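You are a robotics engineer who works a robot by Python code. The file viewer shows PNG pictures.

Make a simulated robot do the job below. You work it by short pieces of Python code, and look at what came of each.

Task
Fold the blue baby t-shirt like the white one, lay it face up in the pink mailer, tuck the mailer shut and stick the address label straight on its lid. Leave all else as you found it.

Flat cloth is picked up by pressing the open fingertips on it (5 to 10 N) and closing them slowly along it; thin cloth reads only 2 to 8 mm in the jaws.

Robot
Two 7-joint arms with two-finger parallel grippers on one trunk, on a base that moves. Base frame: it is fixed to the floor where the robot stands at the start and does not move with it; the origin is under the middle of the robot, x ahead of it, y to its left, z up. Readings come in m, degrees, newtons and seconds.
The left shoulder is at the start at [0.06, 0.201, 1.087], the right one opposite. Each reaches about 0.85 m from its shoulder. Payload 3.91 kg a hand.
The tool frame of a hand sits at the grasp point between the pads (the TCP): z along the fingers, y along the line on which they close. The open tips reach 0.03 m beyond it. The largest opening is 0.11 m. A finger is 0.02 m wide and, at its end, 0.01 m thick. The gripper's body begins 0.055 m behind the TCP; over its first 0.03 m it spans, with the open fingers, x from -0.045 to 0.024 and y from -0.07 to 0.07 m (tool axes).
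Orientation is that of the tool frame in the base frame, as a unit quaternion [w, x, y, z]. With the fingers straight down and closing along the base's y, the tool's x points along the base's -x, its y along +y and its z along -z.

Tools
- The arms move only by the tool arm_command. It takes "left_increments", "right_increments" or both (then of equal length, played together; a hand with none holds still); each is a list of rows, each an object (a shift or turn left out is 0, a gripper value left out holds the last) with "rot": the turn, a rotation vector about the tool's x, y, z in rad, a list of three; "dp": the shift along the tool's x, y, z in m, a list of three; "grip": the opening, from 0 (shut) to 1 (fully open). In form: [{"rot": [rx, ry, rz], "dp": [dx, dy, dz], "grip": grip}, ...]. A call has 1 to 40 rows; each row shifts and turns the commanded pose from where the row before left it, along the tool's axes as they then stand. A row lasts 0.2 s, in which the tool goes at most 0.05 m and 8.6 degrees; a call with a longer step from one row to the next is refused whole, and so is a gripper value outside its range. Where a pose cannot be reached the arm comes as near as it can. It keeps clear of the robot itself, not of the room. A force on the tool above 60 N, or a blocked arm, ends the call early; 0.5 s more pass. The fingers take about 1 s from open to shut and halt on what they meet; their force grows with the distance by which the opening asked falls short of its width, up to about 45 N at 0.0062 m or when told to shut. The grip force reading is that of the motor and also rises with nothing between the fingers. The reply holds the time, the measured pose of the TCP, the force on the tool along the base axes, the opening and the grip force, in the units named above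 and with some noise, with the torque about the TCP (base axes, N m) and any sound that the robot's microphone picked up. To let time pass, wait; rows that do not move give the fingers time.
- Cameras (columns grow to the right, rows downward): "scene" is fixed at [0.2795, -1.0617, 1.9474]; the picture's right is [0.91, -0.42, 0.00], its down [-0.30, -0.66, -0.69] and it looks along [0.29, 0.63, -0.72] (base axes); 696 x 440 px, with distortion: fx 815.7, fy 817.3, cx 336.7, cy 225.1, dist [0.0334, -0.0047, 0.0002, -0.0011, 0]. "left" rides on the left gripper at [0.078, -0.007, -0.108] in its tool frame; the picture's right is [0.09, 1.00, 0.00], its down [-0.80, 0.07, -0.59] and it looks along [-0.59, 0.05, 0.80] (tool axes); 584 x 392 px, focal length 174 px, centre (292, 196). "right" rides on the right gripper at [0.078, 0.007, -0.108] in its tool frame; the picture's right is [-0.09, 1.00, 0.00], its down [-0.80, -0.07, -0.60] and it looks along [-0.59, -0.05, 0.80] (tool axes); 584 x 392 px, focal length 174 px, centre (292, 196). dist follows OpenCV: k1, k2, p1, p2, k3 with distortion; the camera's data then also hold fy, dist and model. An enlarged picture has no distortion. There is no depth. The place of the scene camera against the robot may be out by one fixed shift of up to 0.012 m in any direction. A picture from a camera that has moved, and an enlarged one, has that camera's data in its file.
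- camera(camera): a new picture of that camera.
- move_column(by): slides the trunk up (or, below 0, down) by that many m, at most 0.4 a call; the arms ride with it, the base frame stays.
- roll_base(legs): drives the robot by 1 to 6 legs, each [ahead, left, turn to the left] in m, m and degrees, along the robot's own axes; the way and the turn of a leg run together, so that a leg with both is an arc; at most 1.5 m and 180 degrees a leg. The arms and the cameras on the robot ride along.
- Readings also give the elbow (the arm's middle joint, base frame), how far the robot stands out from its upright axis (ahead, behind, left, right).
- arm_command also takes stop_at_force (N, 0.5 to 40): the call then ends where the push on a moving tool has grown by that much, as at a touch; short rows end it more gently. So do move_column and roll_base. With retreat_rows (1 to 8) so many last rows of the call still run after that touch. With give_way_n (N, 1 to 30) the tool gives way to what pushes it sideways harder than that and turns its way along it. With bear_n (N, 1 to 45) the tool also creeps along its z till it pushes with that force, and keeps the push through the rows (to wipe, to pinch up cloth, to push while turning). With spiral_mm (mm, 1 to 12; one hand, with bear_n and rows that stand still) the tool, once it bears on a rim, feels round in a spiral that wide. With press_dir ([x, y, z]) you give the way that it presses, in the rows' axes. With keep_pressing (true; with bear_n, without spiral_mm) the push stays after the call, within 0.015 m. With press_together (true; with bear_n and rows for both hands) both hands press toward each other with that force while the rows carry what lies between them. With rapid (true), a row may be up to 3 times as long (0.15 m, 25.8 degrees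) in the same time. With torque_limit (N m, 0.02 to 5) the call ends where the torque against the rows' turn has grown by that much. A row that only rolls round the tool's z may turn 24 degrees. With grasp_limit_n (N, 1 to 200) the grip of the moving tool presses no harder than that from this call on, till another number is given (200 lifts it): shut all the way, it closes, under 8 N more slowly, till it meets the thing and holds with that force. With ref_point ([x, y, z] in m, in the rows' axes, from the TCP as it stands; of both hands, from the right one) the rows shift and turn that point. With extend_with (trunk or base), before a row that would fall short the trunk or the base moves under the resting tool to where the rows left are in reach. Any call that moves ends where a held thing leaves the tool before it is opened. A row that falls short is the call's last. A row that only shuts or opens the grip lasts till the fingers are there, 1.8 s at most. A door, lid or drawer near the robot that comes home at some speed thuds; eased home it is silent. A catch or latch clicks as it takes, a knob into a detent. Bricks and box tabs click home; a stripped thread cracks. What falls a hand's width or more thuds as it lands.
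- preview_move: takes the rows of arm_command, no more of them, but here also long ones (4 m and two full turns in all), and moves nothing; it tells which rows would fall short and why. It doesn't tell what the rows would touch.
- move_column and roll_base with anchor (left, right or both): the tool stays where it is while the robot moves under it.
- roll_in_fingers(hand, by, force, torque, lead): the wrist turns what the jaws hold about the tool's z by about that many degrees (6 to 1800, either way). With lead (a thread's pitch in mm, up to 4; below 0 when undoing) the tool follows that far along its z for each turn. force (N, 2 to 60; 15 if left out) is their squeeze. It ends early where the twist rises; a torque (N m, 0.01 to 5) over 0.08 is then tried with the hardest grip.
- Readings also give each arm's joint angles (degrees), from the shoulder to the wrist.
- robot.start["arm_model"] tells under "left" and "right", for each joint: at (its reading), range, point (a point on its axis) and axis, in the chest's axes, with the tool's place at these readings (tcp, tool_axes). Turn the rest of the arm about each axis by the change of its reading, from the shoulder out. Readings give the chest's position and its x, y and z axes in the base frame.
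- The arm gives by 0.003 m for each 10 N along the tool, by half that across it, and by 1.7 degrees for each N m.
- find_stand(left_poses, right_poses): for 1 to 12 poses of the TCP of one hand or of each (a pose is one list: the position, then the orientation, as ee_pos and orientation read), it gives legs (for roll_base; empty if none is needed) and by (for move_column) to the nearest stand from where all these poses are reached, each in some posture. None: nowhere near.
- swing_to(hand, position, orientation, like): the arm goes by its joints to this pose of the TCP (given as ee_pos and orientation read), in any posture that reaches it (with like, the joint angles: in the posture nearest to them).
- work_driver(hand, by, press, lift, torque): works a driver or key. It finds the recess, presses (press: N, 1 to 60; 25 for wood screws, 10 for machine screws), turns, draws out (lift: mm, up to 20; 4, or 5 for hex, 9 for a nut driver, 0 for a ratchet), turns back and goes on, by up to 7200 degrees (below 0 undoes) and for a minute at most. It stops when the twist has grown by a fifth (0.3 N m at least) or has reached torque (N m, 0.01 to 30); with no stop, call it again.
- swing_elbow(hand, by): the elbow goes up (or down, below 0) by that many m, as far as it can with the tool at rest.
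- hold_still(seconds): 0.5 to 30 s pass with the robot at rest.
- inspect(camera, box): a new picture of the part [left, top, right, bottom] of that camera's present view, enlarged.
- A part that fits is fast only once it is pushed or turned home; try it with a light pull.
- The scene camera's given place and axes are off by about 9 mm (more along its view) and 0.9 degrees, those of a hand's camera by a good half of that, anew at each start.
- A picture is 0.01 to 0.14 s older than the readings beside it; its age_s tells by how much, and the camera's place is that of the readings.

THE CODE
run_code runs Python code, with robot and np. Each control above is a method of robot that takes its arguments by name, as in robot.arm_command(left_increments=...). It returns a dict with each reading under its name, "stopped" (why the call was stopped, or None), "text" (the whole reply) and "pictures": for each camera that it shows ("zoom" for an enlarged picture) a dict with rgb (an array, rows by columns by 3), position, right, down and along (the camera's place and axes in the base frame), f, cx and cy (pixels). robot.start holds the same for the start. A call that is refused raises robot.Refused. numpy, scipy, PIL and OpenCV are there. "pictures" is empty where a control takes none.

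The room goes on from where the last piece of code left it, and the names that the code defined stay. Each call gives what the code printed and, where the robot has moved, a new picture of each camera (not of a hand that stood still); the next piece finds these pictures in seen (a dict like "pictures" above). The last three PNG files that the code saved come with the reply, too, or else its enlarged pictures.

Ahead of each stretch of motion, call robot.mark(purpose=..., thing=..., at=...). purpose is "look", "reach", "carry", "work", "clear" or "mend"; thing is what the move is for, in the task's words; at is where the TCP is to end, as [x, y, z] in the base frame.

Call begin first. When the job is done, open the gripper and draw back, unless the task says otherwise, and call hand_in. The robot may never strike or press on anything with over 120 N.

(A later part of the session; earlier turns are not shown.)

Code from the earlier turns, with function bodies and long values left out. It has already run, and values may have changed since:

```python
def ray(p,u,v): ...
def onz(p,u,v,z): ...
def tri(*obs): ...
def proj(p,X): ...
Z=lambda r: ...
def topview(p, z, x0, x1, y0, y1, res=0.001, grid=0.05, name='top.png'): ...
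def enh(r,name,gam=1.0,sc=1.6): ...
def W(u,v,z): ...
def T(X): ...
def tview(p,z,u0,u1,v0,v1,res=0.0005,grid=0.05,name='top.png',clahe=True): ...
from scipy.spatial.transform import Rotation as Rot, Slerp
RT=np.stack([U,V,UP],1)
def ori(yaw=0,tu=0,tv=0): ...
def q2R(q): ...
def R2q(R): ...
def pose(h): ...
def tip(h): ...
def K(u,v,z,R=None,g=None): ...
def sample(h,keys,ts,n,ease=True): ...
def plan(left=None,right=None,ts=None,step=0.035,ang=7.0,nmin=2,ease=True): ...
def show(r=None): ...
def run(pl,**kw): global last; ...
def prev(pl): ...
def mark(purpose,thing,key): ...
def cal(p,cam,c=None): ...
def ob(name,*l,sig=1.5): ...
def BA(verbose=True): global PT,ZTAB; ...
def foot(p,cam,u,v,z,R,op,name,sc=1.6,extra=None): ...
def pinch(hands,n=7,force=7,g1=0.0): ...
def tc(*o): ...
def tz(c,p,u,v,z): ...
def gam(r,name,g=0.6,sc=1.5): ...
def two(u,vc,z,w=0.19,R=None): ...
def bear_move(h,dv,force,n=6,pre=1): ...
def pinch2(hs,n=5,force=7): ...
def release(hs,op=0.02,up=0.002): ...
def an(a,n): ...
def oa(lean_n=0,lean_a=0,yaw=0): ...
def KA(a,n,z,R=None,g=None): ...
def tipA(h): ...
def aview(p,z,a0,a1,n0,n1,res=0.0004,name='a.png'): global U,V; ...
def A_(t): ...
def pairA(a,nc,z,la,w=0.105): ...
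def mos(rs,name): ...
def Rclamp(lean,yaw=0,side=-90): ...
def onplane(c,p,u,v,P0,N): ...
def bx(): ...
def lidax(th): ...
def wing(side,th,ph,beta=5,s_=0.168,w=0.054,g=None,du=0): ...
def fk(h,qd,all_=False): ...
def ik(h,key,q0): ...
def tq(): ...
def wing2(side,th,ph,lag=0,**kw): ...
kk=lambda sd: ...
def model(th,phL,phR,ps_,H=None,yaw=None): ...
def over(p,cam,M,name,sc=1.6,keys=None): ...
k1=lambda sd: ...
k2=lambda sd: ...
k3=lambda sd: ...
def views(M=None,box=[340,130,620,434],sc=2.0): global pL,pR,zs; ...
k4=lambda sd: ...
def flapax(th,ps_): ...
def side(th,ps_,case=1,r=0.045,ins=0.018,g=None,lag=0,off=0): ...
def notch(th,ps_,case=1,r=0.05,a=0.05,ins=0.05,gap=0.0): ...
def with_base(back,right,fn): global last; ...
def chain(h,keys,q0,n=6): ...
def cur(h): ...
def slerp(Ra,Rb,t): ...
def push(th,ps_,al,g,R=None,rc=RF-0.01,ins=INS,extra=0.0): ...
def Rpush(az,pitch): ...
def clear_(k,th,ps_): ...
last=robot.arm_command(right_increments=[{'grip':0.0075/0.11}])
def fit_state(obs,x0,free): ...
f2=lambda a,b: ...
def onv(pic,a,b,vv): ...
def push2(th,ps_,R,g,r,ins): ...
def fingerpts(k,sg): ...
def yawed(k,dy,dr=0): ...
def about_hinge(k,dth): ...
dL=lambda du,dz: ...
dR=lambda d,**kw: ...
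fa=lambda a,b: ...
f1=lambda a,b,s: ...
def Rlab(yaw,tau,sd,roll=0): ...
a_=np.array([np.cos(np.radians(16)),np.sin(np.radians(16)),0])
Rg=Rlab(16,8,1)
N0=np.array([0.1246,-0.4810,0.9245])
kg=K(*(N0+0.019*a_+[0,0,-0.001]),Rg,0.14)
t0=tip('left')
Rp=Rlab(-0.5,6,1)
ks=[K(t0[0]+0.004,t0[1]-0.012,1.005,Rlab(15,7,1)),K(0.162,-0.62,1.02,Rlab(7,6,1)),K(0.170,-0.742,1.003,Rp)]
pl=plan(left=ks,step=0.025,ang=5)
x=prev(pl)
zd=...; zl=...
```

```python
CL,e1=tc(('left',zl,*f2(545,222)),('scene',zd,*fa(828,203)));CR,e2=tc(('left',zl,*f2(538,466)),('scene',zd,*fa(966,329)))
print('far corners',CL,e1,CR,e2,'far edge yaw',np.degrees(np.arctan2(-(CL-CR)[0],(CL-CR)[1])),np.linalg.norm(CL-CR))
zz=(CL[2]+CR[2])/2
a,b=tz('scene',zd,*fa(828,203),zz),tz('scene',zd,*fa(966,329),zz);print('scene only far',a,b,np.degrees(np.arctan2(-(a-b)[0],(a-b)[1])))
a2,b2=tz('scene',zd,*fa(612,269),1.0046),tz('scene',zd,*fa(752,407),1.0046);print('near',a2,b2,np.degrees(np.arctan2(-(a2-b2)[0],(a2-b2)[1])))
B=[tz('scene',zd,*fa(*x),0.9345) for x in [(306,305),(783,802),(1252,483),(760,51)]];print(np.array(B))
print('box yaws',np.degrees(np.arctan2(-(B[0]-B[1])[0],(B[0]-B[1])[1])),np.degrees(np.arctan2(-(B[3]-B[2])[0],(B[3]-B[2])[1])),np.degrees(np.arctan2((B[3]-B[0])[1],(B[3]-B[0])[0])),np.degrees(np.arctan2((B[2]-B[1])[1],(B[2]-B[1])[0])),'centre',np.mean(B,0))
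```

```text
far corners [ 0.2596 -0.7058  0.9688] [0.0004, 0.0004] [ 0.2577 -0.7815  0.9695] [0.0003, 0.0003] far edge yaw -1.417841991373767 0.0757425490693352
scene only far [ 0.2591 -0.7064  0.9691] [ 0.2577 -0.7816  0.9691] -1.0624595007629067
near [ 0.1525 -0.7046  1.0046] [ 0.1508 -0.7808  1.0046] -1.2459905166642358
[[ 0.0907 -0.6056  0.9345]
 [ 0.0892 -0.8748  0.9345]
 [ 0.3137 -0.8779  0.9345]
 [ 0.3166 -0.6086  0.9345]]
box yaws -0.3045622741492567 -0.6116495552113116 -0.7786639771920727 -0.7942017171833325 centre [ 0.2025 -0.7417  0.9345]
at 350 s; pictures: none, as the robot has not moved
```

```python
Rc=cur('right')[1];t0=tip('right');VC=-0.7417
for yaw in (-0.6,179.4):
    Rd=ori(yaw,0)
    ks=[K(0.11,-0.915,0.985,slerp(Rc,Rd,0.15)),K(0.20,-0.87,1.02,slerp(Rc,Rd,0.6),0.3),K(0.243,VC-0.01,0.99,Rd,0.3)]
    ks2=ks+[K(0.243,VC,0.935,Rd),K(0.156,VC,0.934,Rd)]
    print('yaw',yaw,'turn',np.degrees(Rot.from_matrix(Rc.T@Rd).magnitude()));prev(plan(right=ks2,ang=12,step=0.05))
    for o in chain('right',ks2,last['right_joint angles']): print('   ',*o)
```

```text
yaw -0.6 turn 118.31003440597267
17 rows: right hand would fall short: row 12, 13, 14, 15, 16, 17 (row 12: the arm would meet the other arm; short by 0.02 m and 7.0 degrees; another posture of the arm reaches the last pose; with extend_with the robot looks for a place from which the rows are in reach)
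    [  53.   44.   29.   98. -140.  -68.   58.] 0.0 [-0.15 -1.18  1.25]
    [   9.   27.    6.   94. -161.  -41.  133.] 0.0 [-0.14 -1.04  1.36]
    [ -46.   83.  -92.   53. -115.  -93.  172.] 0.0 [-0.07 -0.71  1.21]
    [ -46.   88.  -89.   56. -112.  -87.  172.] 0.0 [-0.06 -0.69  1.18]
    [ -62.   87.  -90.   82. -112.  -83.  162.] 0.0 [-0.14 -0.64  1.21]
yaw 179.4 turn 122.06999093962285
17 rows: right hand would fall short: row 17 (row 17: the arm would meet the other arm; short by 0.022 m and 0.0 degrees; another posture of the arm reaches the last pose; with extend_with the robot looks for a place from which the rows are in reach)
    [  47.   53.   32.   81. -155.  -85.   47.] 0.0 [-0.11 -1.17  1.21]
    [   2.   52.   -4.   51. -164.  -97.   28.] 0.0 [-0.03 -1.    1.28]
    [ -37.   62.  -40.   53. -164.  -77.   10.] 0.0 [-0.06 -0.8   1.3 ]
    [ -36.   67.  -39.   56. -163.  -70.   10.] 0.0 [-0.05 -0.79  1.28]
    [ -47.   56.  -41.   82. -163.  -58.   11.] 0.0 [-0.1  -0.79  1.33]
at 350 s; pictures: scene
```

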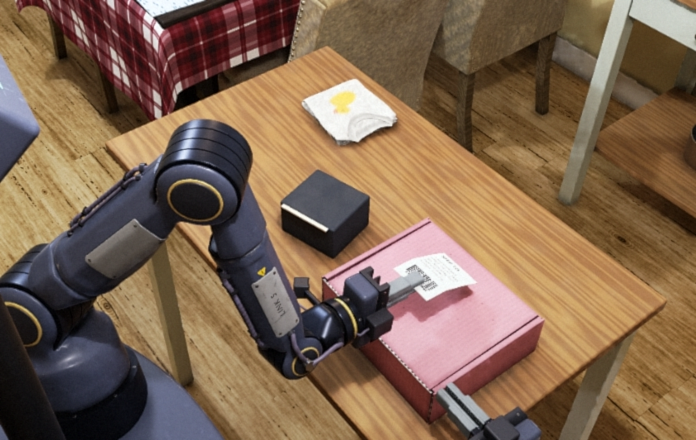

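```python
Rd=ori(-0.6,0)
def bodypts(P,R,g=0.03):
    L=[[0,sg*(g/2+.01),.03] for sg in (-1,1)]+[[x,y,z] for x in (-.045,.024) for y in (-.07,.07) for z in (-.055,-.11)]+[[.1,0,-.11],[.1,0,-.14]]
    return np.array([T(P+R@np.array(l)) for l in L])
def simswing(h,qa,qb,n=13):
    for t in np.linspace(0,1,n):
        q=np.array(qa)+(np.array(qb)-np.array(qa))*t;P,R,J=fk(h,q,True);bp=bodypts(P,R)
        ov=bp[(bp[:,1]>-0.96)&(bp[:,0]>-0.02)]
        print(round(t,2),'tip',T(P+.03*R[:,2]).round(3),'elbow',T(J[3]).round(2),'wrist',T(J[5]).round(2),'min z over table',ov[:,2].min().round(3) if len(ov) else None,'max v',bp[:,1].max().round(3))
kh=K(0.245,-0.79,1.03,Rd)
for q0 in ([0,35,0,75,-15,75,-15],[15,40,20,70,-30,75,0]):
    qb,e=ik('right',kh,q0);print(qb.round(0),e)
qb,e=ik('right',kh,[0,35,0,75,-15,75,-15])
print('direct');simswing('right',last['right_joint angles'],qb)
k1=K(0.10,-0.93,1.04,slerp(Rc,ori(-90,0),0.2));q1=chain('right',[k1],last['right_joint angles'])[0][0];print('via',q1);simswing('right',q1,qb)
```

```text
[-20.  53.  -5.  52. -15.  81.  21.] 0.002229542825087744
[-11.  54.  17.  52. -32.  85.  29.] 0.0020185098193580974
direct
0.0 tip [ 0.094 -0.884  0.955] elbow [-0.12 -1.2   1.17] wrist [ 0.09 -1.12  0.95] min z over table 0.954 max v -0.883
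0.08 tip [ 0.175 -0.878  0.942] elbow [-0.1  -1.18  1.18] wrist [ 0.11 -1.1   0.97] min z over table 0.928 max v -0.872
0.17 tip [ 0.25  -0.885  0.931] elbow [-0.08 -1.16  1.19] wrist [ 0.14 -1.09  0.98] min z over table 0.924 max v -0.873
0.25 tip [ 0.313 -0.901  0.924] elbow [-0.06 -1.13  1.2 ] wrist [ 0.16 -1.07  1.  ] min z over table 0.923 max v -0.885
0.33 tip [ 0.361 -0.921  0.921] elbow [-0.05 -1.11  1.22] wrist [ 0.19 -1.05  1.02] min z over table 0.919 max v -0.897
0.42 tip [ 0.394 -0.941  0.922] elbow [-0.03 -1.08  1.23] wrist [ 0.21 -1.02  1.04] min z over table 0.919 max v -0.893
0.5 tip [ 0.41  -0.955  0.926] elbow [-0.03 -1.06  1.24] wrist [ 0.22 -0.99  1.07] min z over table 0.922 max v -0.89
0.58 tip [ 0.411 -0.96   0.933] elbow [-0.02 -1.03  1.25] wrist [ 0.24 -0.96  1.09] min z over table 0.929 max v -0.883
0.67 tip [ 0.398 -0.951  0.942] elbow [-0.02 -1.    1.26] wrist [ 0.25 -0.93  1.12] min z over table 0.938 max v -0.864
0.75 tip [ 0.373 -0.927  0.955] elbow [-0.02 -0.98  1.28] wrist [ 0.26 -0.9   1.16] min z over table 0.951 max v -0.838
0.83 tip [ 0.339 -0.891  0.972] elbow [-0.03 -0.95  1.29] wrist [ 0.26 -0.86  1.19] min z over table 0.97 max v -0.804
0.92 tip [ 0.296 -0.843  0.997] elbow [-0.03 -0.92  1.3 ] wrist [ 0.25 -0.83  1.23] min z over table 0.995 max v -0.763
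1.0 tip [ 0.245 -0.79   1.03 ] elbow [-0.04 -0.9   1.31] wrist [ 0.25 -0.79  1.27] min z over table 1.03 max v -0.72
via [  62.   33.   33.  111. -123.  -64.   65.]
0.0 tip [ 0.099 -0.927  1.044] elbow [-0.21 -1.17  1.3 ] wrist [ 0.   -1.14  1.07] min z over table 1.033 max v -0.917
0.08 tip [ 0.172 -0.948  1.029] elbow [-0.18 -1.16  1.29] wrist [ 0.03 -1.13  1.07] min z over table 1.038 max v -0.933
0.17 tip [ 0.234 -0.972  1.015] elbow [-0.16 -1.15  1.29] wrist [ 0.06 -1.12  1.08] min z over table 1.023 max v -0.953
0.25 tip [ 0.285 -0.995  1.003] elbow [-0.14 -1.14  1.29] wrist [ 0.1  -1.11  1.09] min z over table None max v -0.973
0.33 tip [ 0.323 -1.015  0.992] elbow [-0.12 -1.12  1.29] wrist [ 0.13 -1.09  1.1 ] min z over table None max v -0.974
0.42 tip [ 0.349 -1.026  0.983] elbow [-0.1  -1.1   1.29] wrist [ 0.15 -1.06  1.11] min z over table None max v -0.97
0.5 tip [ 0.362 -1.027  0.976] elbow [-0.08 -1.08  1.29] wrist [ 0.18 -1.04  1.13] min z over table 1.017 max v -0.959
0.58 tip [ 0.365 -1.015  0.972] elbow [-0.06 -1.05  1.29] wrist [ 0.2  -1.    1.14] min z over table 1.019 max v -0.937
0.67 tip [ 0.358 -0.991  0.971] elbow [-0.05 -1.03  1.3 ] wrist [ 0.22 -0.97  1.16] min z over table 1.026 max v -0.906
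0.75 tip [ 0.342 -0.954  0.976] elbow [-0.04 -1.    1.3 ] wrist [ 0.24 -0.93  1.19] min z over table 0.975 max v -0.867
0.83 tip [ 0.318 -0.906  0.987] elbow [-0.04 -0.97  1.3 ] wrist [ 0.25 -0.89  1.21] min z over table 0.986 max v -0.821
0.92 tip [ 0.286 -0.85   1.005] elbow [-0.04 -0.93  1.31] wrist [ 0.25 -0.84  1.24] min z over table 1.004 max v -0.772
1.0 tip [ 0.245 -0.79   1.03 ] elbow [-0.04 -0.9   1.31] wrist [ 0.25 -0.79  1.27] min z over table 1.03 max v -0.72
at 350 s; pictures: none, as the robot has not moved
```

```python
VL=-0.7406
kL=[K(0.172,VL,0.978,Rlab(0.1,8,1)),K(0.168,VL,0.962,Rlab(0.1,11,1)),K(0.1645,VL,0.9505,Rlab(0.1,13,1))]
k1=K(0.115,-0.92,1.03,slerp(Rc,ori(-90,0),0.2))
kR=[K(0.10,-0.90,0.98,slerp(Rc,k1[1],0.35)),K(0.108,-0.912,1.01,slerp(Rc,k1[1],0.7),0.2),(k1[0],k1[1],0.3)]
pl=plan(left=kL,right=kR,ts=[2,3.6,5],step=0.012,ang=4,nmin=9)
x=prev(pl)
if 'every row' in x['text']:
    mark('carry','address label',kL[-1])
    run(pl,stop_at_force=5);tq()
    zl=Z(robot.inspect(camera='left',box=[190,70,390,240]));gam(zl,'a.png',0.9,2.0)
    zd=Z(robot.inspect(camera='scene',box=[300,205,560,434]));gam(zd,'b.png',0.9,2.2)
```

```text
13 rows: every row is in reach
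t 354.0 stopped None
  left tip [ 0.1639 -0.7407  0.9511] z [ 0.973   0.0029 -0.231 ] y [0.231  0.0004 0.973 ] F [2.7444 1.6119 1.2   ] open 0.0003 gf 17.5 q [-50.7, 63.5, -13.2, 118.5, -133.8, 69.7, 78.9]
  right tip [ 0.1151 -0.9204  1.0299] z [ 0.4301  0.8978 -0.0946] y [-0.7866  0.4241  0.4487] F [-0.0743  0.1203 -0.2   ] open 0.0328 gf 0.0 q [61.2, 37.1, 34.6, 109.5, -123.4, -60.2, 64.9]
   ["left joints allow a turn about the tool's z of: [180.0, -140.0]", "right joints allow a turn about the tool's z of: [110.0, -260.0]"]
    left F [2.7444 1.6119 1.2   ] M [-0.0467  0.2371 -0.23  ]
    right F [-0.0743  0.1203 -0.2   ] M [ 0.0051 -0.0218  0.04  ]
at 354 s; pictures: scene, right, left, a.png, b.png
```

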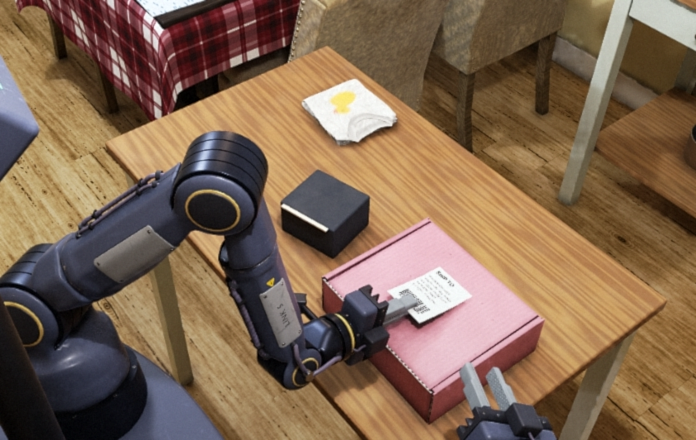

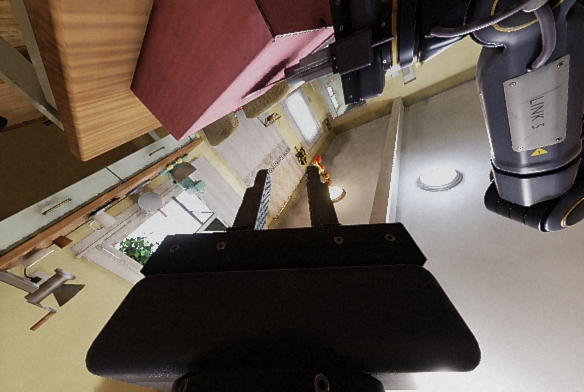

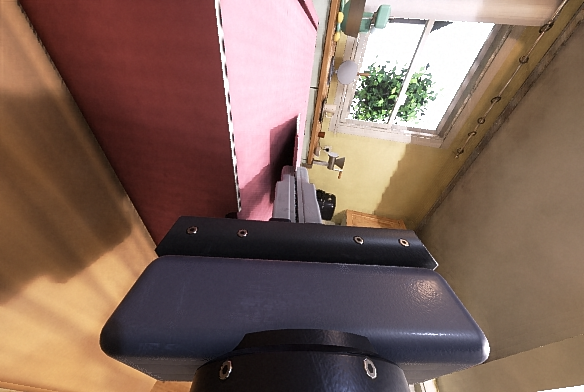

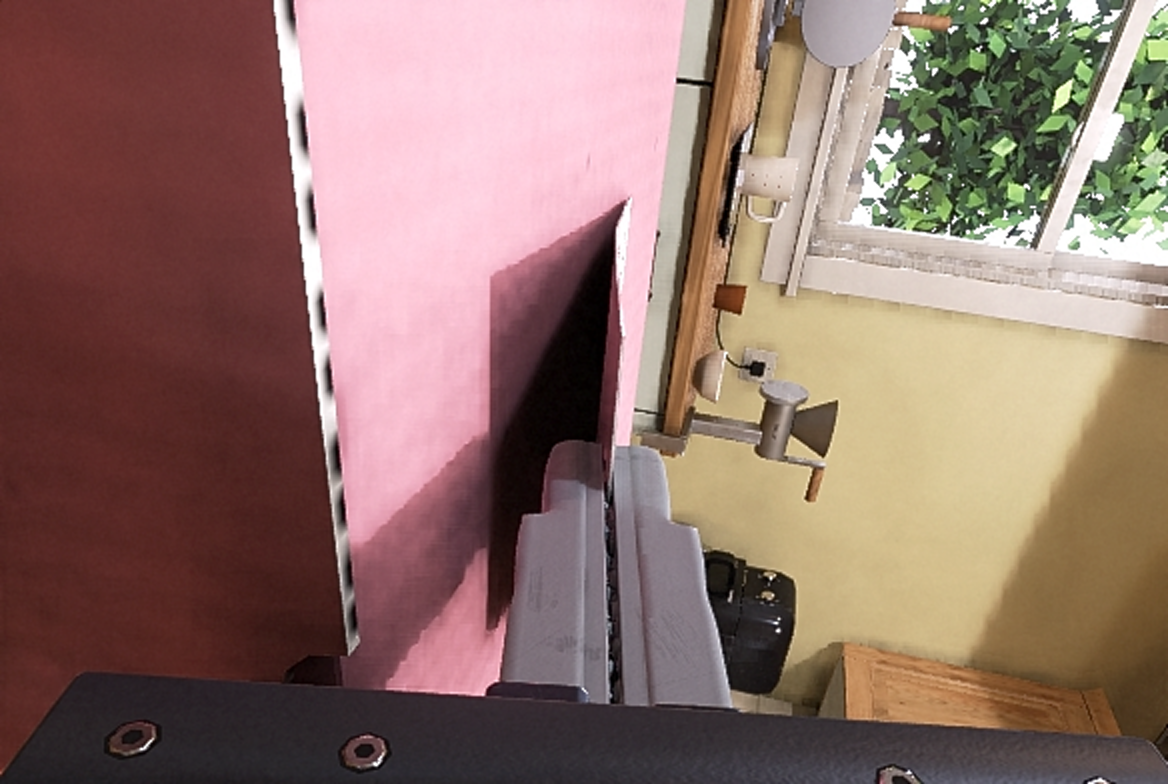

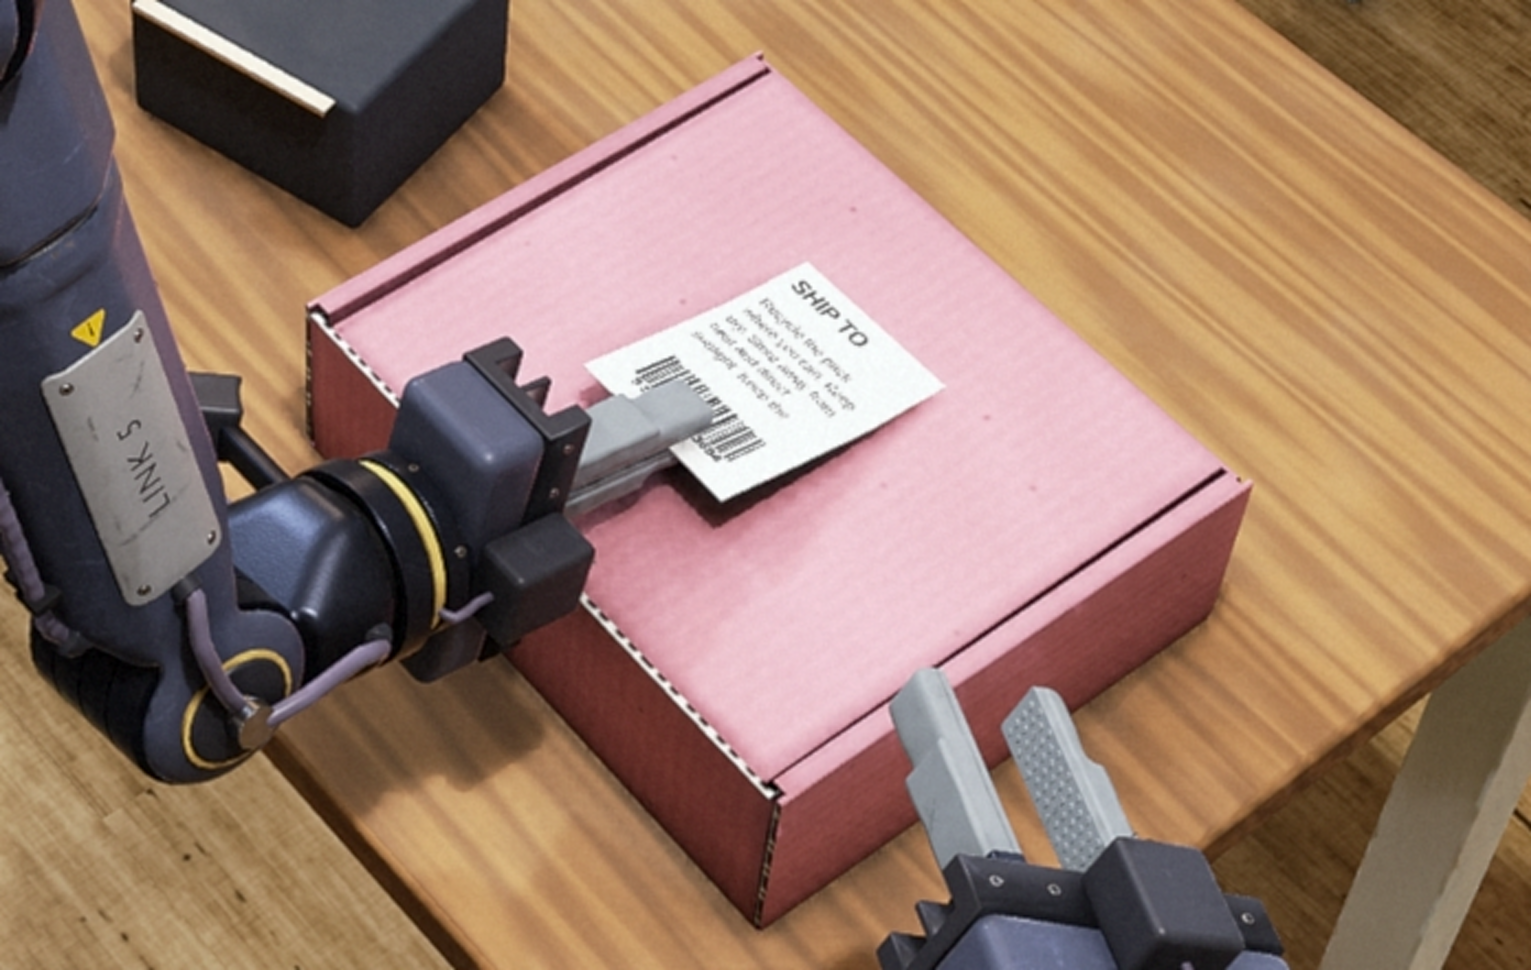

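```python
a,b=tz('scene',zd,*fa(807,262),0.9352),tz('scene',zd,*fa(945,386),0.9352);print('far',a,b,np.degrees(np.arctan2(-(a-b)[0],(a-b)[1])))
a2,b2=tz('scene',zd,*fa(585,363),0.9555),tz('scene',zd,*fa(722,502),0.9555);print('near',a2,b2,np.degrees(np.arctan2(-(a2-b2)[0],(a2-b2)[1])))
print('long',np.degrees(np.arctan2((a-a2)[1],(a-a2)[0])),np.degrees(np.arctan2((b-b2)[1],(b-b2)[0])))
print('far-left corner tri',tc(('left',zl,*f2(631,198)),('scene',zd,*fa(807,262))))
kh=K(0.243,-0.765,1.01,Rd)
qb,e=ik('right',kh,[-10,45,10,60,-25,80,20]);print(qb.round(0),e)
simswing('right',last['right_joint angles'],qb,11)
```

```text
far [ 0.2556 -0.7037  0.9352] [ 0.2557 -0.7791  0.9352] 0.060615706008619236
near [ 0.145  -0.7027  0.9555] [ 0.1434 -0.7798  0.9555] -1.1889604632672934
long -0.5003032726994542 0.36747969929352514
far-left corner tri (array([ 0.2561, -0.703 ,  0.9348]), [0.0004, 0.0004])
[-16.  55.   8.  53. -26.  81.  29.] 0.0007531377845011406
0.0 tip [ 0.114 -0.92   1.031] elbow [-0.2  -1.18  1.28] wrist [ 0.01 -1.13  1.05] min z over table 1.02 max v -0.909
0.1 tip [ 0.195 -0.938  1.014] elbow [-0.17 -1.17  1.28] wrist [ 0.05 -1.12  1.06] min z over table 1.004 max v -0.922
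0.2 tip [ 0.264 -0.957  1.   ] elbow [-0.14 -1.16  1.27] wrist [ 0.09 -1.1   1.07] min z over table 1.008 max v -0.938
0.3 tip [ 0.316 -0.974  0.988] elbow [-0.11 -1.14  1.27] wrist [ 0.13 -1.08  1.08] min z over table 0.994 max v -0.946
0.4 tip [ 0.351 -0.983  0.977] elbow [-0.09 -1.11  1.27] wrist [ 0.16 -1.05  1.1 ] min z over table 0.982 max v -0.937
0.5 tip [ 0.369 -0.98   0.969] elbow [-0.07 -1.09  1.28] wrist [ 0.19 -1.01  1.12] min z over table 0.972 max v -0.92
0.6 tip [ 0.371 -0.962  0.964] elbow [-0.05 -1.06  1.28] wrist [ 0.21 -0.97  1.14] min z over table 0.966 max v -0.893
0.7 tip [ 0.359 -0.93   0.963] elbow [-0.04 -1.02  1.28] wrist [ 0.23 -0.92  1.16] min z over table 0.962 max v -0.854
0.8 tip [ 0.332 -0.883  0.969] elbow [-0.03 -0.99  1.29] wrist [ 0.24 -0.87  1.19] min z over table 0.969 max v -0.805
0.9 tip [ 0.293 -0.826  0.985] elbow [-0.03 -0.95  1.29] wrist [ 0.25 -0.82  1.22] min z over table 0.984 max v -0.751
1.0 tip [ 0.243 -0.765  1.01 ] elbow [-0.03 -0.91  1.29] wrist [ 0.24 -0.77  1.25] min z over table 1.01 max v -0.695
at 354 s; pictures: none, as the robot has not moved
```

```python
kh=K(0.241,-0.755,1.015,Rd)
qb,e=ik('right',kh,[-10,45,10,60,-25,80,20])
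kp=K(0.238,-0.7413,0.935,Rd)
mark('reach','address label',kp)
last=robot.swing_to(hand='right',position=(kh[0]-0.03*Rd[:,2]).tolist(),orientation=list(map(float,R2q(Rd))),like=qb.round(1).tolist());show()
if np.linalg.norm(tip('right')-[0.241,-0.755,1.015])<0.01 and not last['stopped']:
    run(plan(right=[K(0.2385,-0.7425,0.97,Rd,0.3),K(0.238,-0.7413,0.943,Rd,0.3)],step=0.02))
    mark('work','address label',kp)
    run(plan(right=[K(0.238,-0.7413,0.929,Rd)],step=0.003,ease=False),stop_at_force=6);tq()
    zr=Z(robot.inspect(camera='right',box=[170,60,410,240]));gam(zr,'a.png',1.0,2.0)
    zl=Z(robot.inspect(camera='left',box=[190,70,390,240]));gam(zl,'b.png',0.9,2.0)
```

```text
t 358.1 stopped None
  left tip [ 0.164  -0.7395  0.951 ] z [ 0.973   0.0029 -0.231 ] y [0.231  0.0004 0.973 ] F [2.9621 1.6632 1.1   ] open 0.0003 gf 17.6 q [-50.8, 63.4, -13.2, 118.6, -133.7, 69.7, 78.8]
  right tip [ 0.2408 -0.7544  1.0152] z [-0.0037  0.0025 -1.    ] y [0.0077 1.     0.0024] F [-0.2176 -0.0513 -0.1   ] open 0.0328 gf 0.1 q [-17.9, 55.3, 7.4, 52.4, -24.8, 81.6, 29.1]
t 359.7 stopped None
  left tip [ 0.164  -0.7395  0.951 ] z [ 0.9734  0.0009 -0.2291] y [0.2291 0.0004 0.9734] F [2.9851 1.7605 1.2   ] open 0.0003 gf 17.3 q [-50.8, 63.4, -13.2, 118.6, -133.7, 69.7, 78.8]
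  right tip [ 0.2382 -0.7417  0.9427] z [ 0.0037 -0.0025 -1.    ] y [ 0.0157  0.9999 -0.0024] F [-0.046  -0.1946  0.1   ] open 0.0328 gf 0.0 q [-17.3, 59.6, 6.1, 58.3, -25.6, 71.4, 32.2]
   ["right joints allow a turn about the tool's z of: [160.0, -220.0]"]
t 361.1 stopped stopped in row 4 (right hand): the force on the tool changed by as much as was asked; the commanded pose now lies on the row's line, as far along as the tool got
  left tip [ 0.1641 -0.7394  0.9509] z [ 0.973   0.0029 -0.231 ] y [0.231  0.0004 0.973 ] F [3.277  1.6915 1.1   ] open 0.0003 gf 17.3 q [-50.8, 63.4, -13.2, 118.6, -133.7, 69.7, 78.8]
  right tip [ 0.2385 -0.7413  0.9358] z [ 0.0017 -0.0022 -1.    ] y [ 0.0157  0.9999 -0.0022] F [-0.2406 -0.1486  0.1   ] open 0.0328 gf 0.0 q [-17.1, 60.1, 5.9, 58.6, -25.7, 70.6, 32.3]
   ["right joints allow a turn about the tool's z of: [160.0, -220.0]", "stopped in row 4 (right hand): the force on the tool changed by as much as was asked; the commanded pose now lies on the row's line, as far along as the tool got"]
    left F [3.277  1.6915 1.1   ] M [-0.0564  0.2394 -0.23  ]
    right F [-0.2406 -0.1486  0.1   ] M [ 0.0487 -0.0115  0.03  ]
at 361 s; pictures: scene, right, a.png, b.png
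```

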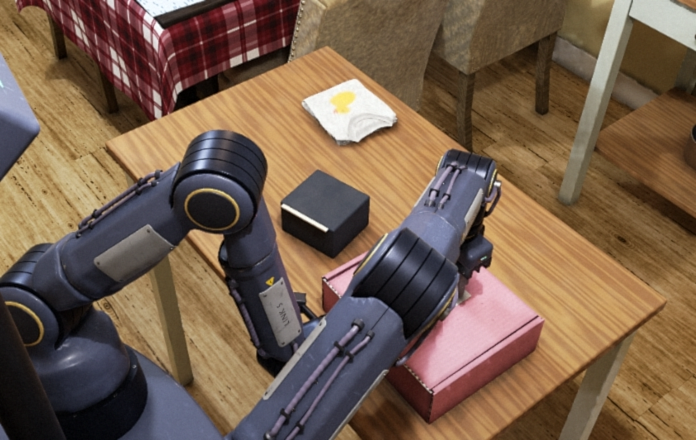

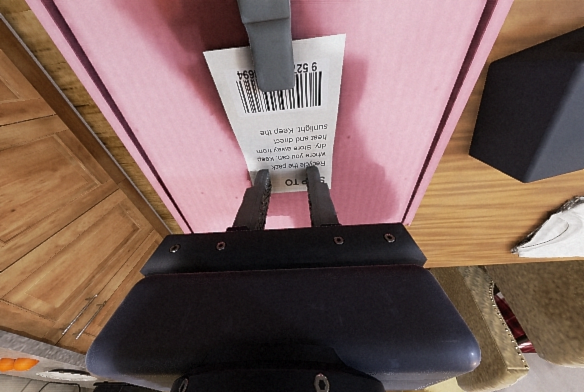

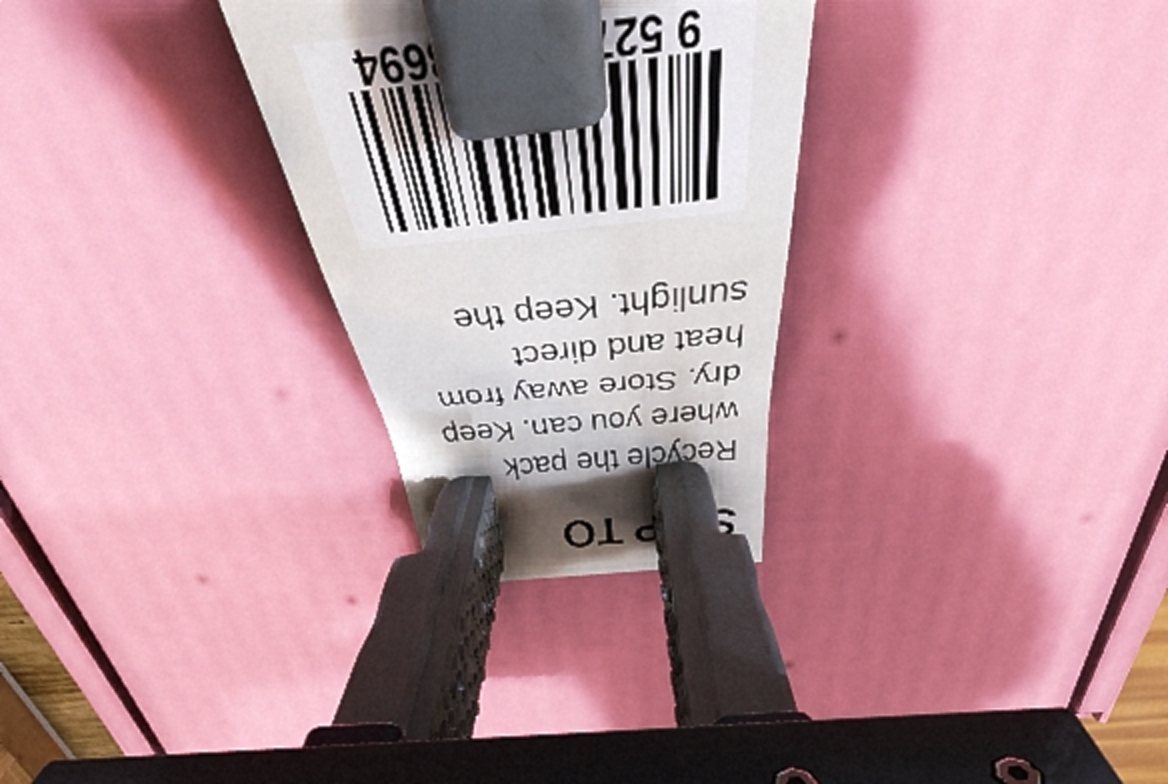

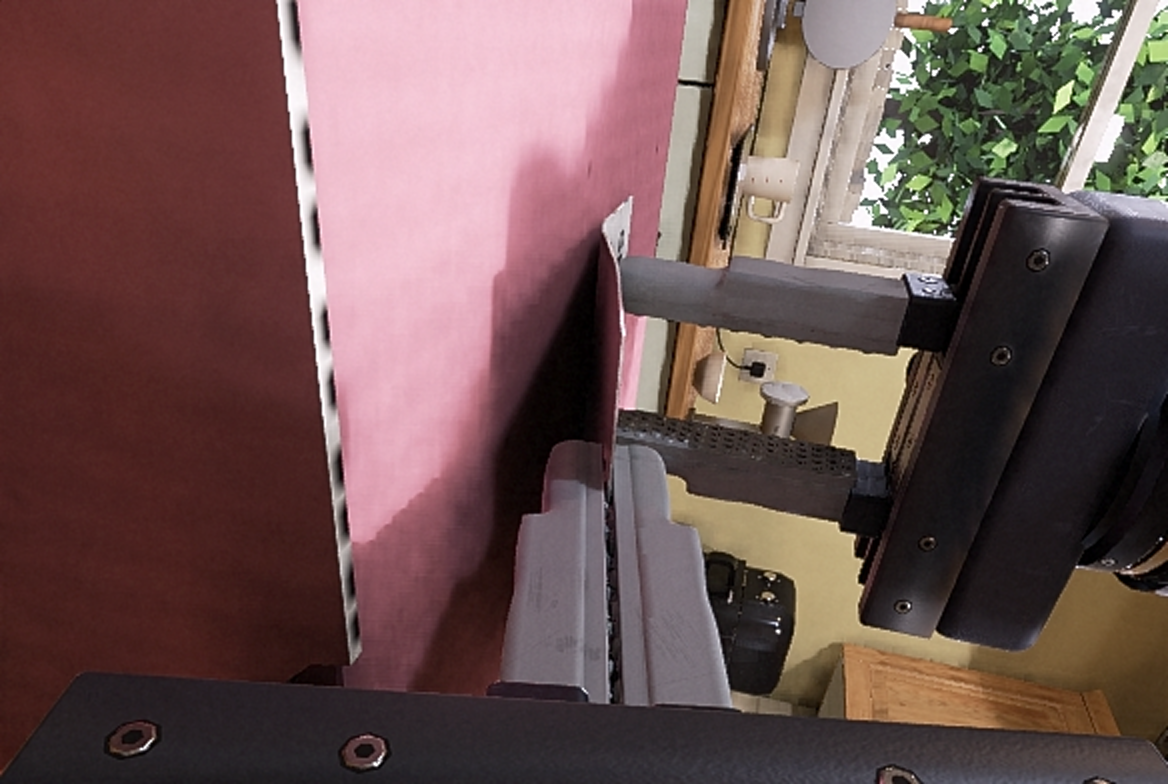

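```python
mark('work','address label',kp)
last=robot.arm_command(right_increments=[{}]*5,bear_n=6,keep_pressing=True);show()
t0=tip('left');RL=cur('left')[1];zL=RT.T@RL[:,2]
kL=[K(*(t0-0.03*zL+[0,0,-0.002]),RL),K(0.09,-0.738,0.958,Rlab(0,18,1)),K(0.072,-0.736,0.935,Rlab(0,23,1)),K(0.080,-0.735,0.913,Rlab(-0.5,25,1))]
pl=plan(left=kL,step=0.015,ang=5)
x=prev(pl)
if 'every row' in x['text']:
    mark('clear','address label',kL[-1])
    last=robot.arm_command(left_increments=[{'grip':0.009/0.11}])
    run(plan(left=kL,step=0.015,ang=5));tq()
    zr=Z(robot.inspect(camera='right',box=[150,0,430,240]));gam(zr,'a.png',1.0,2.0)
    zl=Z(robot.inspect(camera='left',box=[190,70,390,240]));gam(zl,'b.png',0.7,1.6)
```

```text
t 362.2 stopped None
  left tip [ 0.1643 -0.7394  0.9507] z [ 0.973   0.0029 -0.231 ] y [0.231  0.0004 0.973 ] F [4.4342 2.24   0.7   ] open 0.0003 gf 17.3 q [-50.7, 63.4, -13.3, 118.5, -133.8, 69.6, 78.8]
  right tip [ 0.2382 -0.7413  0.9351] z [ 0.0037 -0.0025 -1.    ] y [ 0.0137  0.9999 -0.0024] F [-2.5498 -1.6579  6.2   ] open 0.0328 gf 0.1 q [-17.1, 60.1, 5.9, 58.7, -25.7, 70.4, 32.3]
   ["right joints allow a turn about the tool's z of: [160.0, -220.0]"]
12 rows: every row is in reach
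t 365.9 stopped None
  left tip [ 0.0796 -0.7342  0.9125] z [ 0.9075 -0.0093 -0.42  ] y [ 0.42   -0.0008  0.9075] F [2.3321 1.6066 1.1   ] open 0.0085 gf 0.1 q [-53.1, 61.7, -5.5, 128.9, -126.6, 68.3, 80.6]
  right tip [ 0.2383 -0.7414  0.9351] z [ 0.0057 -0.0027 -1.    ] y [ 0.0137  0.9999 -0.0026] F [-1.6562 -1.3553  5.5   ] open 0.0328 gf 0.1 q [-17.1, 60.2, 5.9, 58.6, -25.7, 70.4, 32.3]
   ["left joints allow a turn about the tool's z of: [180.0, -150.0]"]
    left F [2.3321 1.6066 1.1   ] M [-0.0908  0.2681 -0.22  ]
    right F [-1.6562 -1.3553  5.5   ] M [0.0579 0.0274 0.04  ]
at 366 s; pictures: scene, left, a.png, b.png
```

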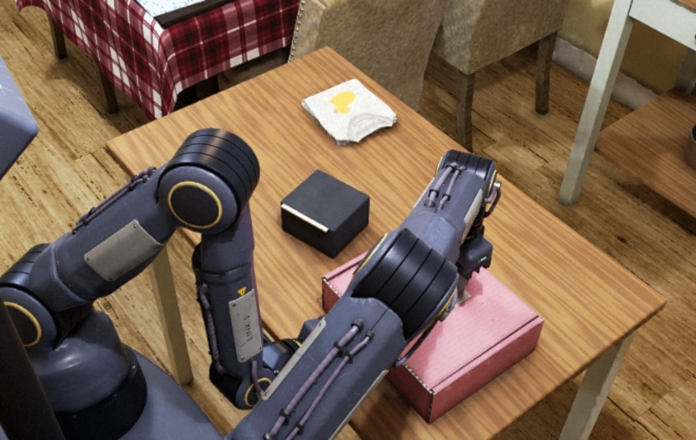

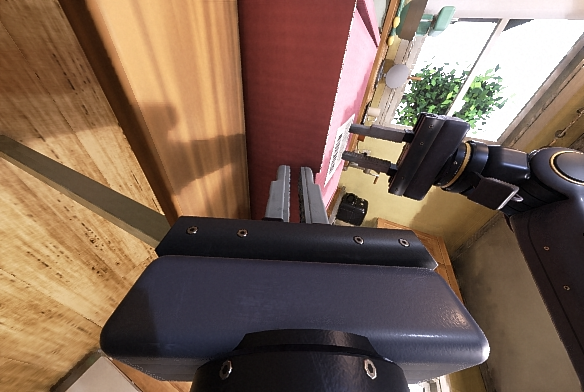

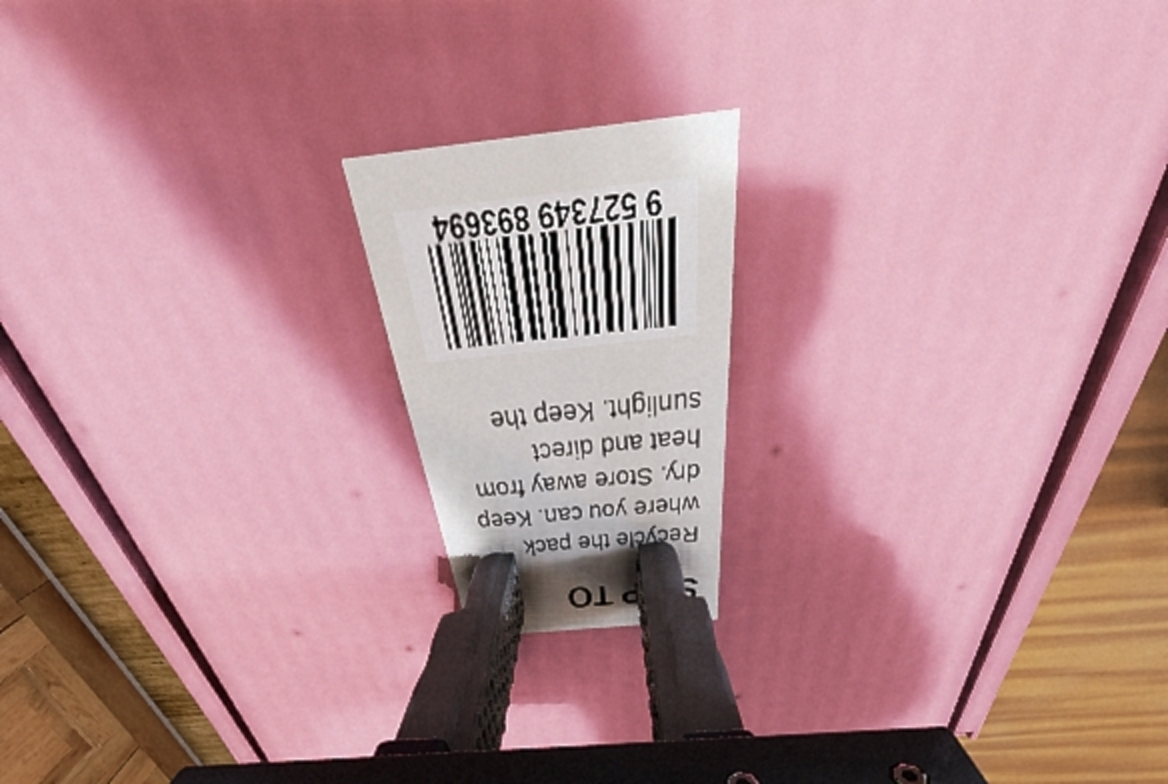

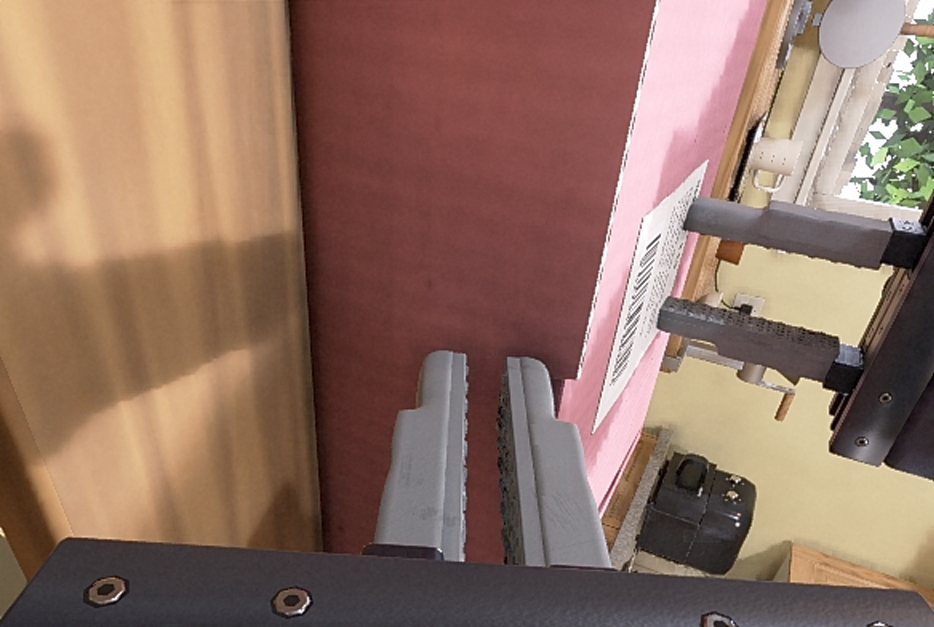

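```python
mark('work','address label',K(0.154,-0.7405,0.934,Rd))
p,R=pose('right');d=R.T@(RT@np.array([-0.084,0.0007,0]));d[2]=0
w=np.array([0.5,0.9,1,1,1,1,1,1,1,1,1,0.9,0.5]);w/=w.sum()
run({'right_increments':[{'dp':(d*x).tolist()} for x in w]+[{},{}]},bear_n=6);tq()
zr=Z(robot.inspect(camera='right',box=[120,60,460,290]));gam(zr,'a.png',1.0,2.0)
zl=Z(robot.inspect(camera='left',box=[250,70,410,240]));gam(zl,'b.png',0.8,1.8)
```

```text
t 369.0 stopped None
  left tip [ 0.0797 -0.7344  0.9134] z [ 0.9078 -0.0084 -0.4194] y [0.4194 0.0005 0.9078] F [1.067  1.9056 0.7   ] open 0.0085 gf 0.1 q [-53.2, 61.5, -5.5, 128.9, -126.5, 68.3, 80.5]
  right tip [ 0.1555 -0.7405  0.9334] z [ 0.006  -0.0007 -1.    ] y [ 0.0097  1.     -0.0007] F [ 2.6382 -1.4457  8.8   ] open 0.0328 gf 0.0 q [-20.1, 49.0, 5.0, 82.4, -26.2, 59.5, 40.1]
   ["right joints allow a turn about the tool's z of: [150.0, -230.0]"]
    left F [1.067  1.9056 0.7   ] M [-0.0908  0.2681 -0.17  ]
    right F [ 2.6382 -1.4457  8.8   ] M [-0.0173 -0.1603  0.05  ]
at 369 s; pictures: scene, right, a.png, b.png
```

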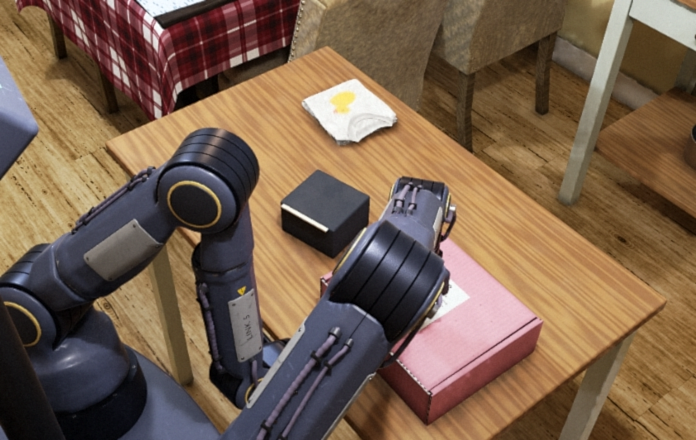

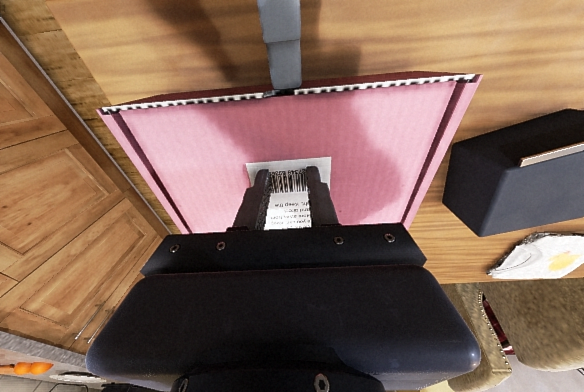

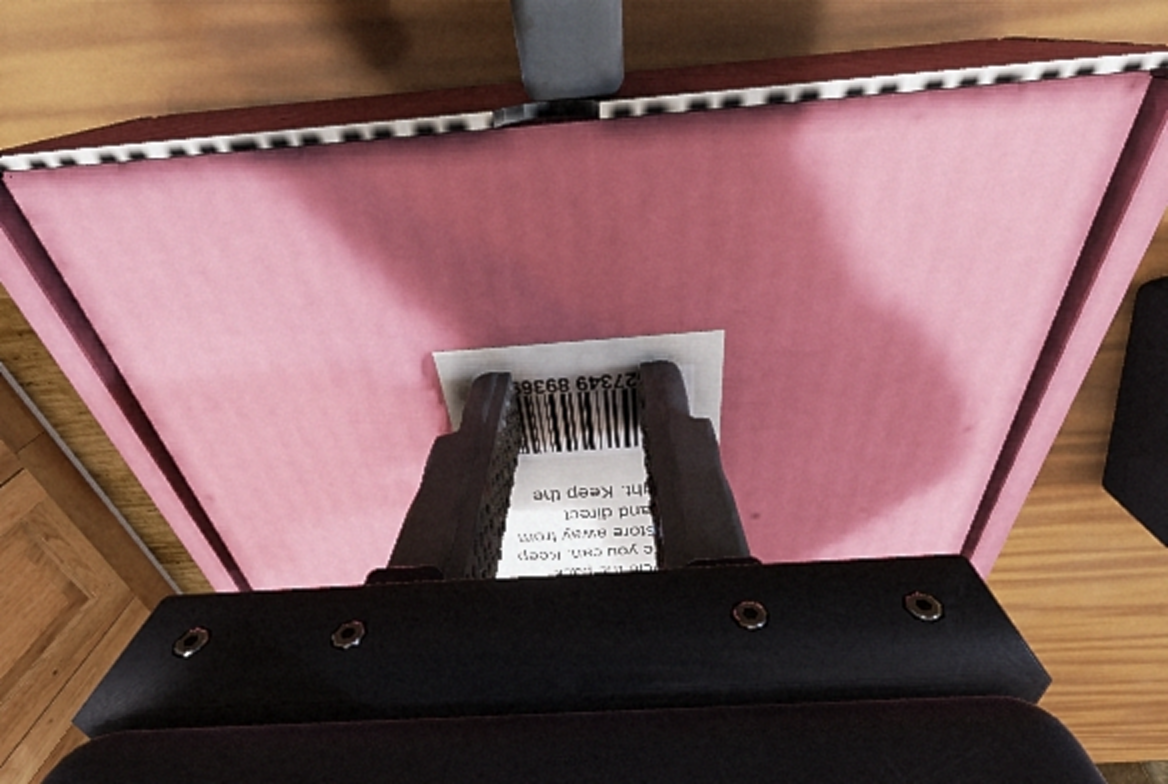

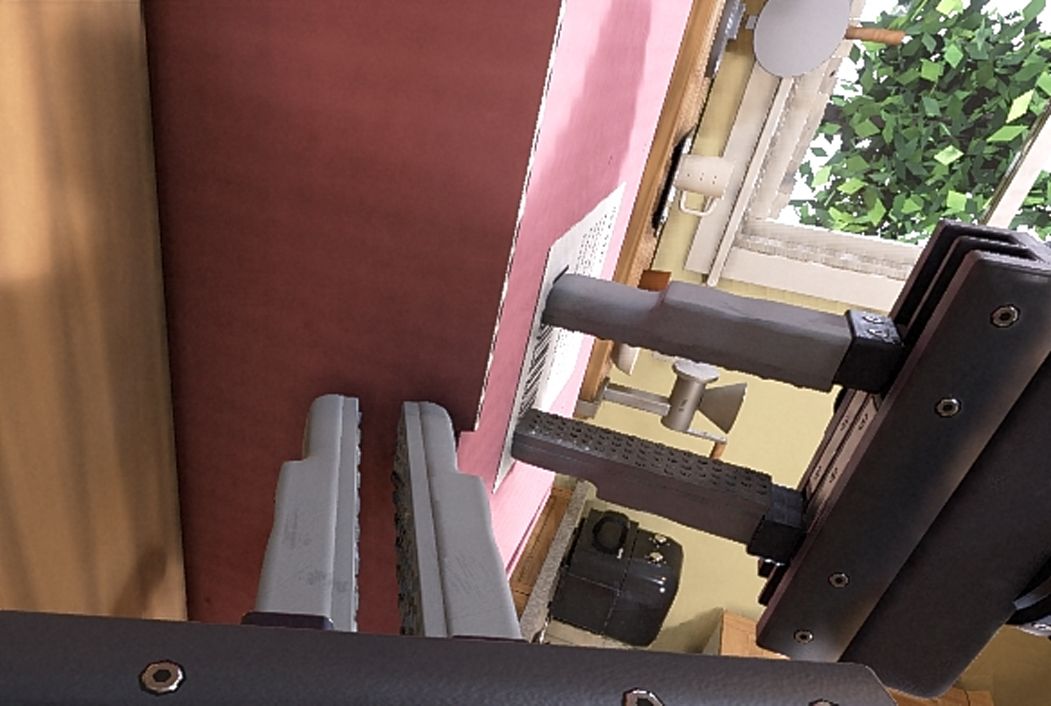

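```python
RL=cur('left')[1]
kR=[K(0.156,-0.742,0.965,Rd),K(0.15,-0.78,1.03,Rd,0.7),K(0.14,-0.85,1.08,Rd,1.0)]
kL=[K(0.066,-0.728,0.922,RL),K(0.05,-0.67,0.965,slerp(RL,ori(0,50),0.25),0.4),K(0.05,-0.57,1.04,slerp(RL,ori(0,40),0.7),1.0)]
pl=plan(left=kL,right=kR,step=0.03,ang=7)
x=prev(pl)
if 'every row' in x['text']:
    mark('clear','pink mailer',kR[-1])
    run(pl);tq()
    pR=robot.camera(camera='right')['pictures']['right']
    c=proj(cal(pR,'right'),W(0.2,-0.742,0.934))[0];print(c)
    zr=Z(robot.inspect(camera='right',box=[int(c[0]-135),int(max(0,c[1]-95)),int(c[0]+135),int(c[1]+86)]));gam(zr,'a.png',1.0,2.2)
    pL=robot.camera(camera='left')['pictures']['left'];enh(pL,'b.png')
    zd=Z(robot.inspect(camera='scene',box=[300,205,560,434]));gam(zd,'c.png',0.9,2.2)
```

```text
14 rows: every row is in reach
t 372.9 stopped None
  left tip [ 0.0499 -0.5715  1.0396] z [ 0.729   0.0762 -0.6803] y [0.2598 0.8886 0.3779] F [1.8969 1.504  0.5   ] open 0.11 gf 0.1 q [-36.4, 5.0, -4.9, 140.4, -92.9, 39.3, 77.5]
  right tip [ 0.1395 -0.8499  1.0768] z [-0.0057  0.0027 -1.    ] y [0.0077 1.     0.0027] F [-0.0283  0.315  -0.2   ] open 0.1074 gf 0.1 q [-13.8, 29.1, 5.6, 81.0, -22.0, 77.9, 26.0]
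   ["left joints allow a turn about the tool's z of: [250.0, -90.0]", "right joints allow a turn about the tool's z of: [200.0, -220.0]"]
    left F [1.8969 1.504  0.5   ] M [-0.1315  0.2263 -0.14  ]
    right F [-0.0283  0.315  -0.2   ] M [-0.0389  0.0092  0.02  ]
[353.9735 161.3322]
at 373 s; pictures: scene, right, left, a.png, b.png, c.png
```

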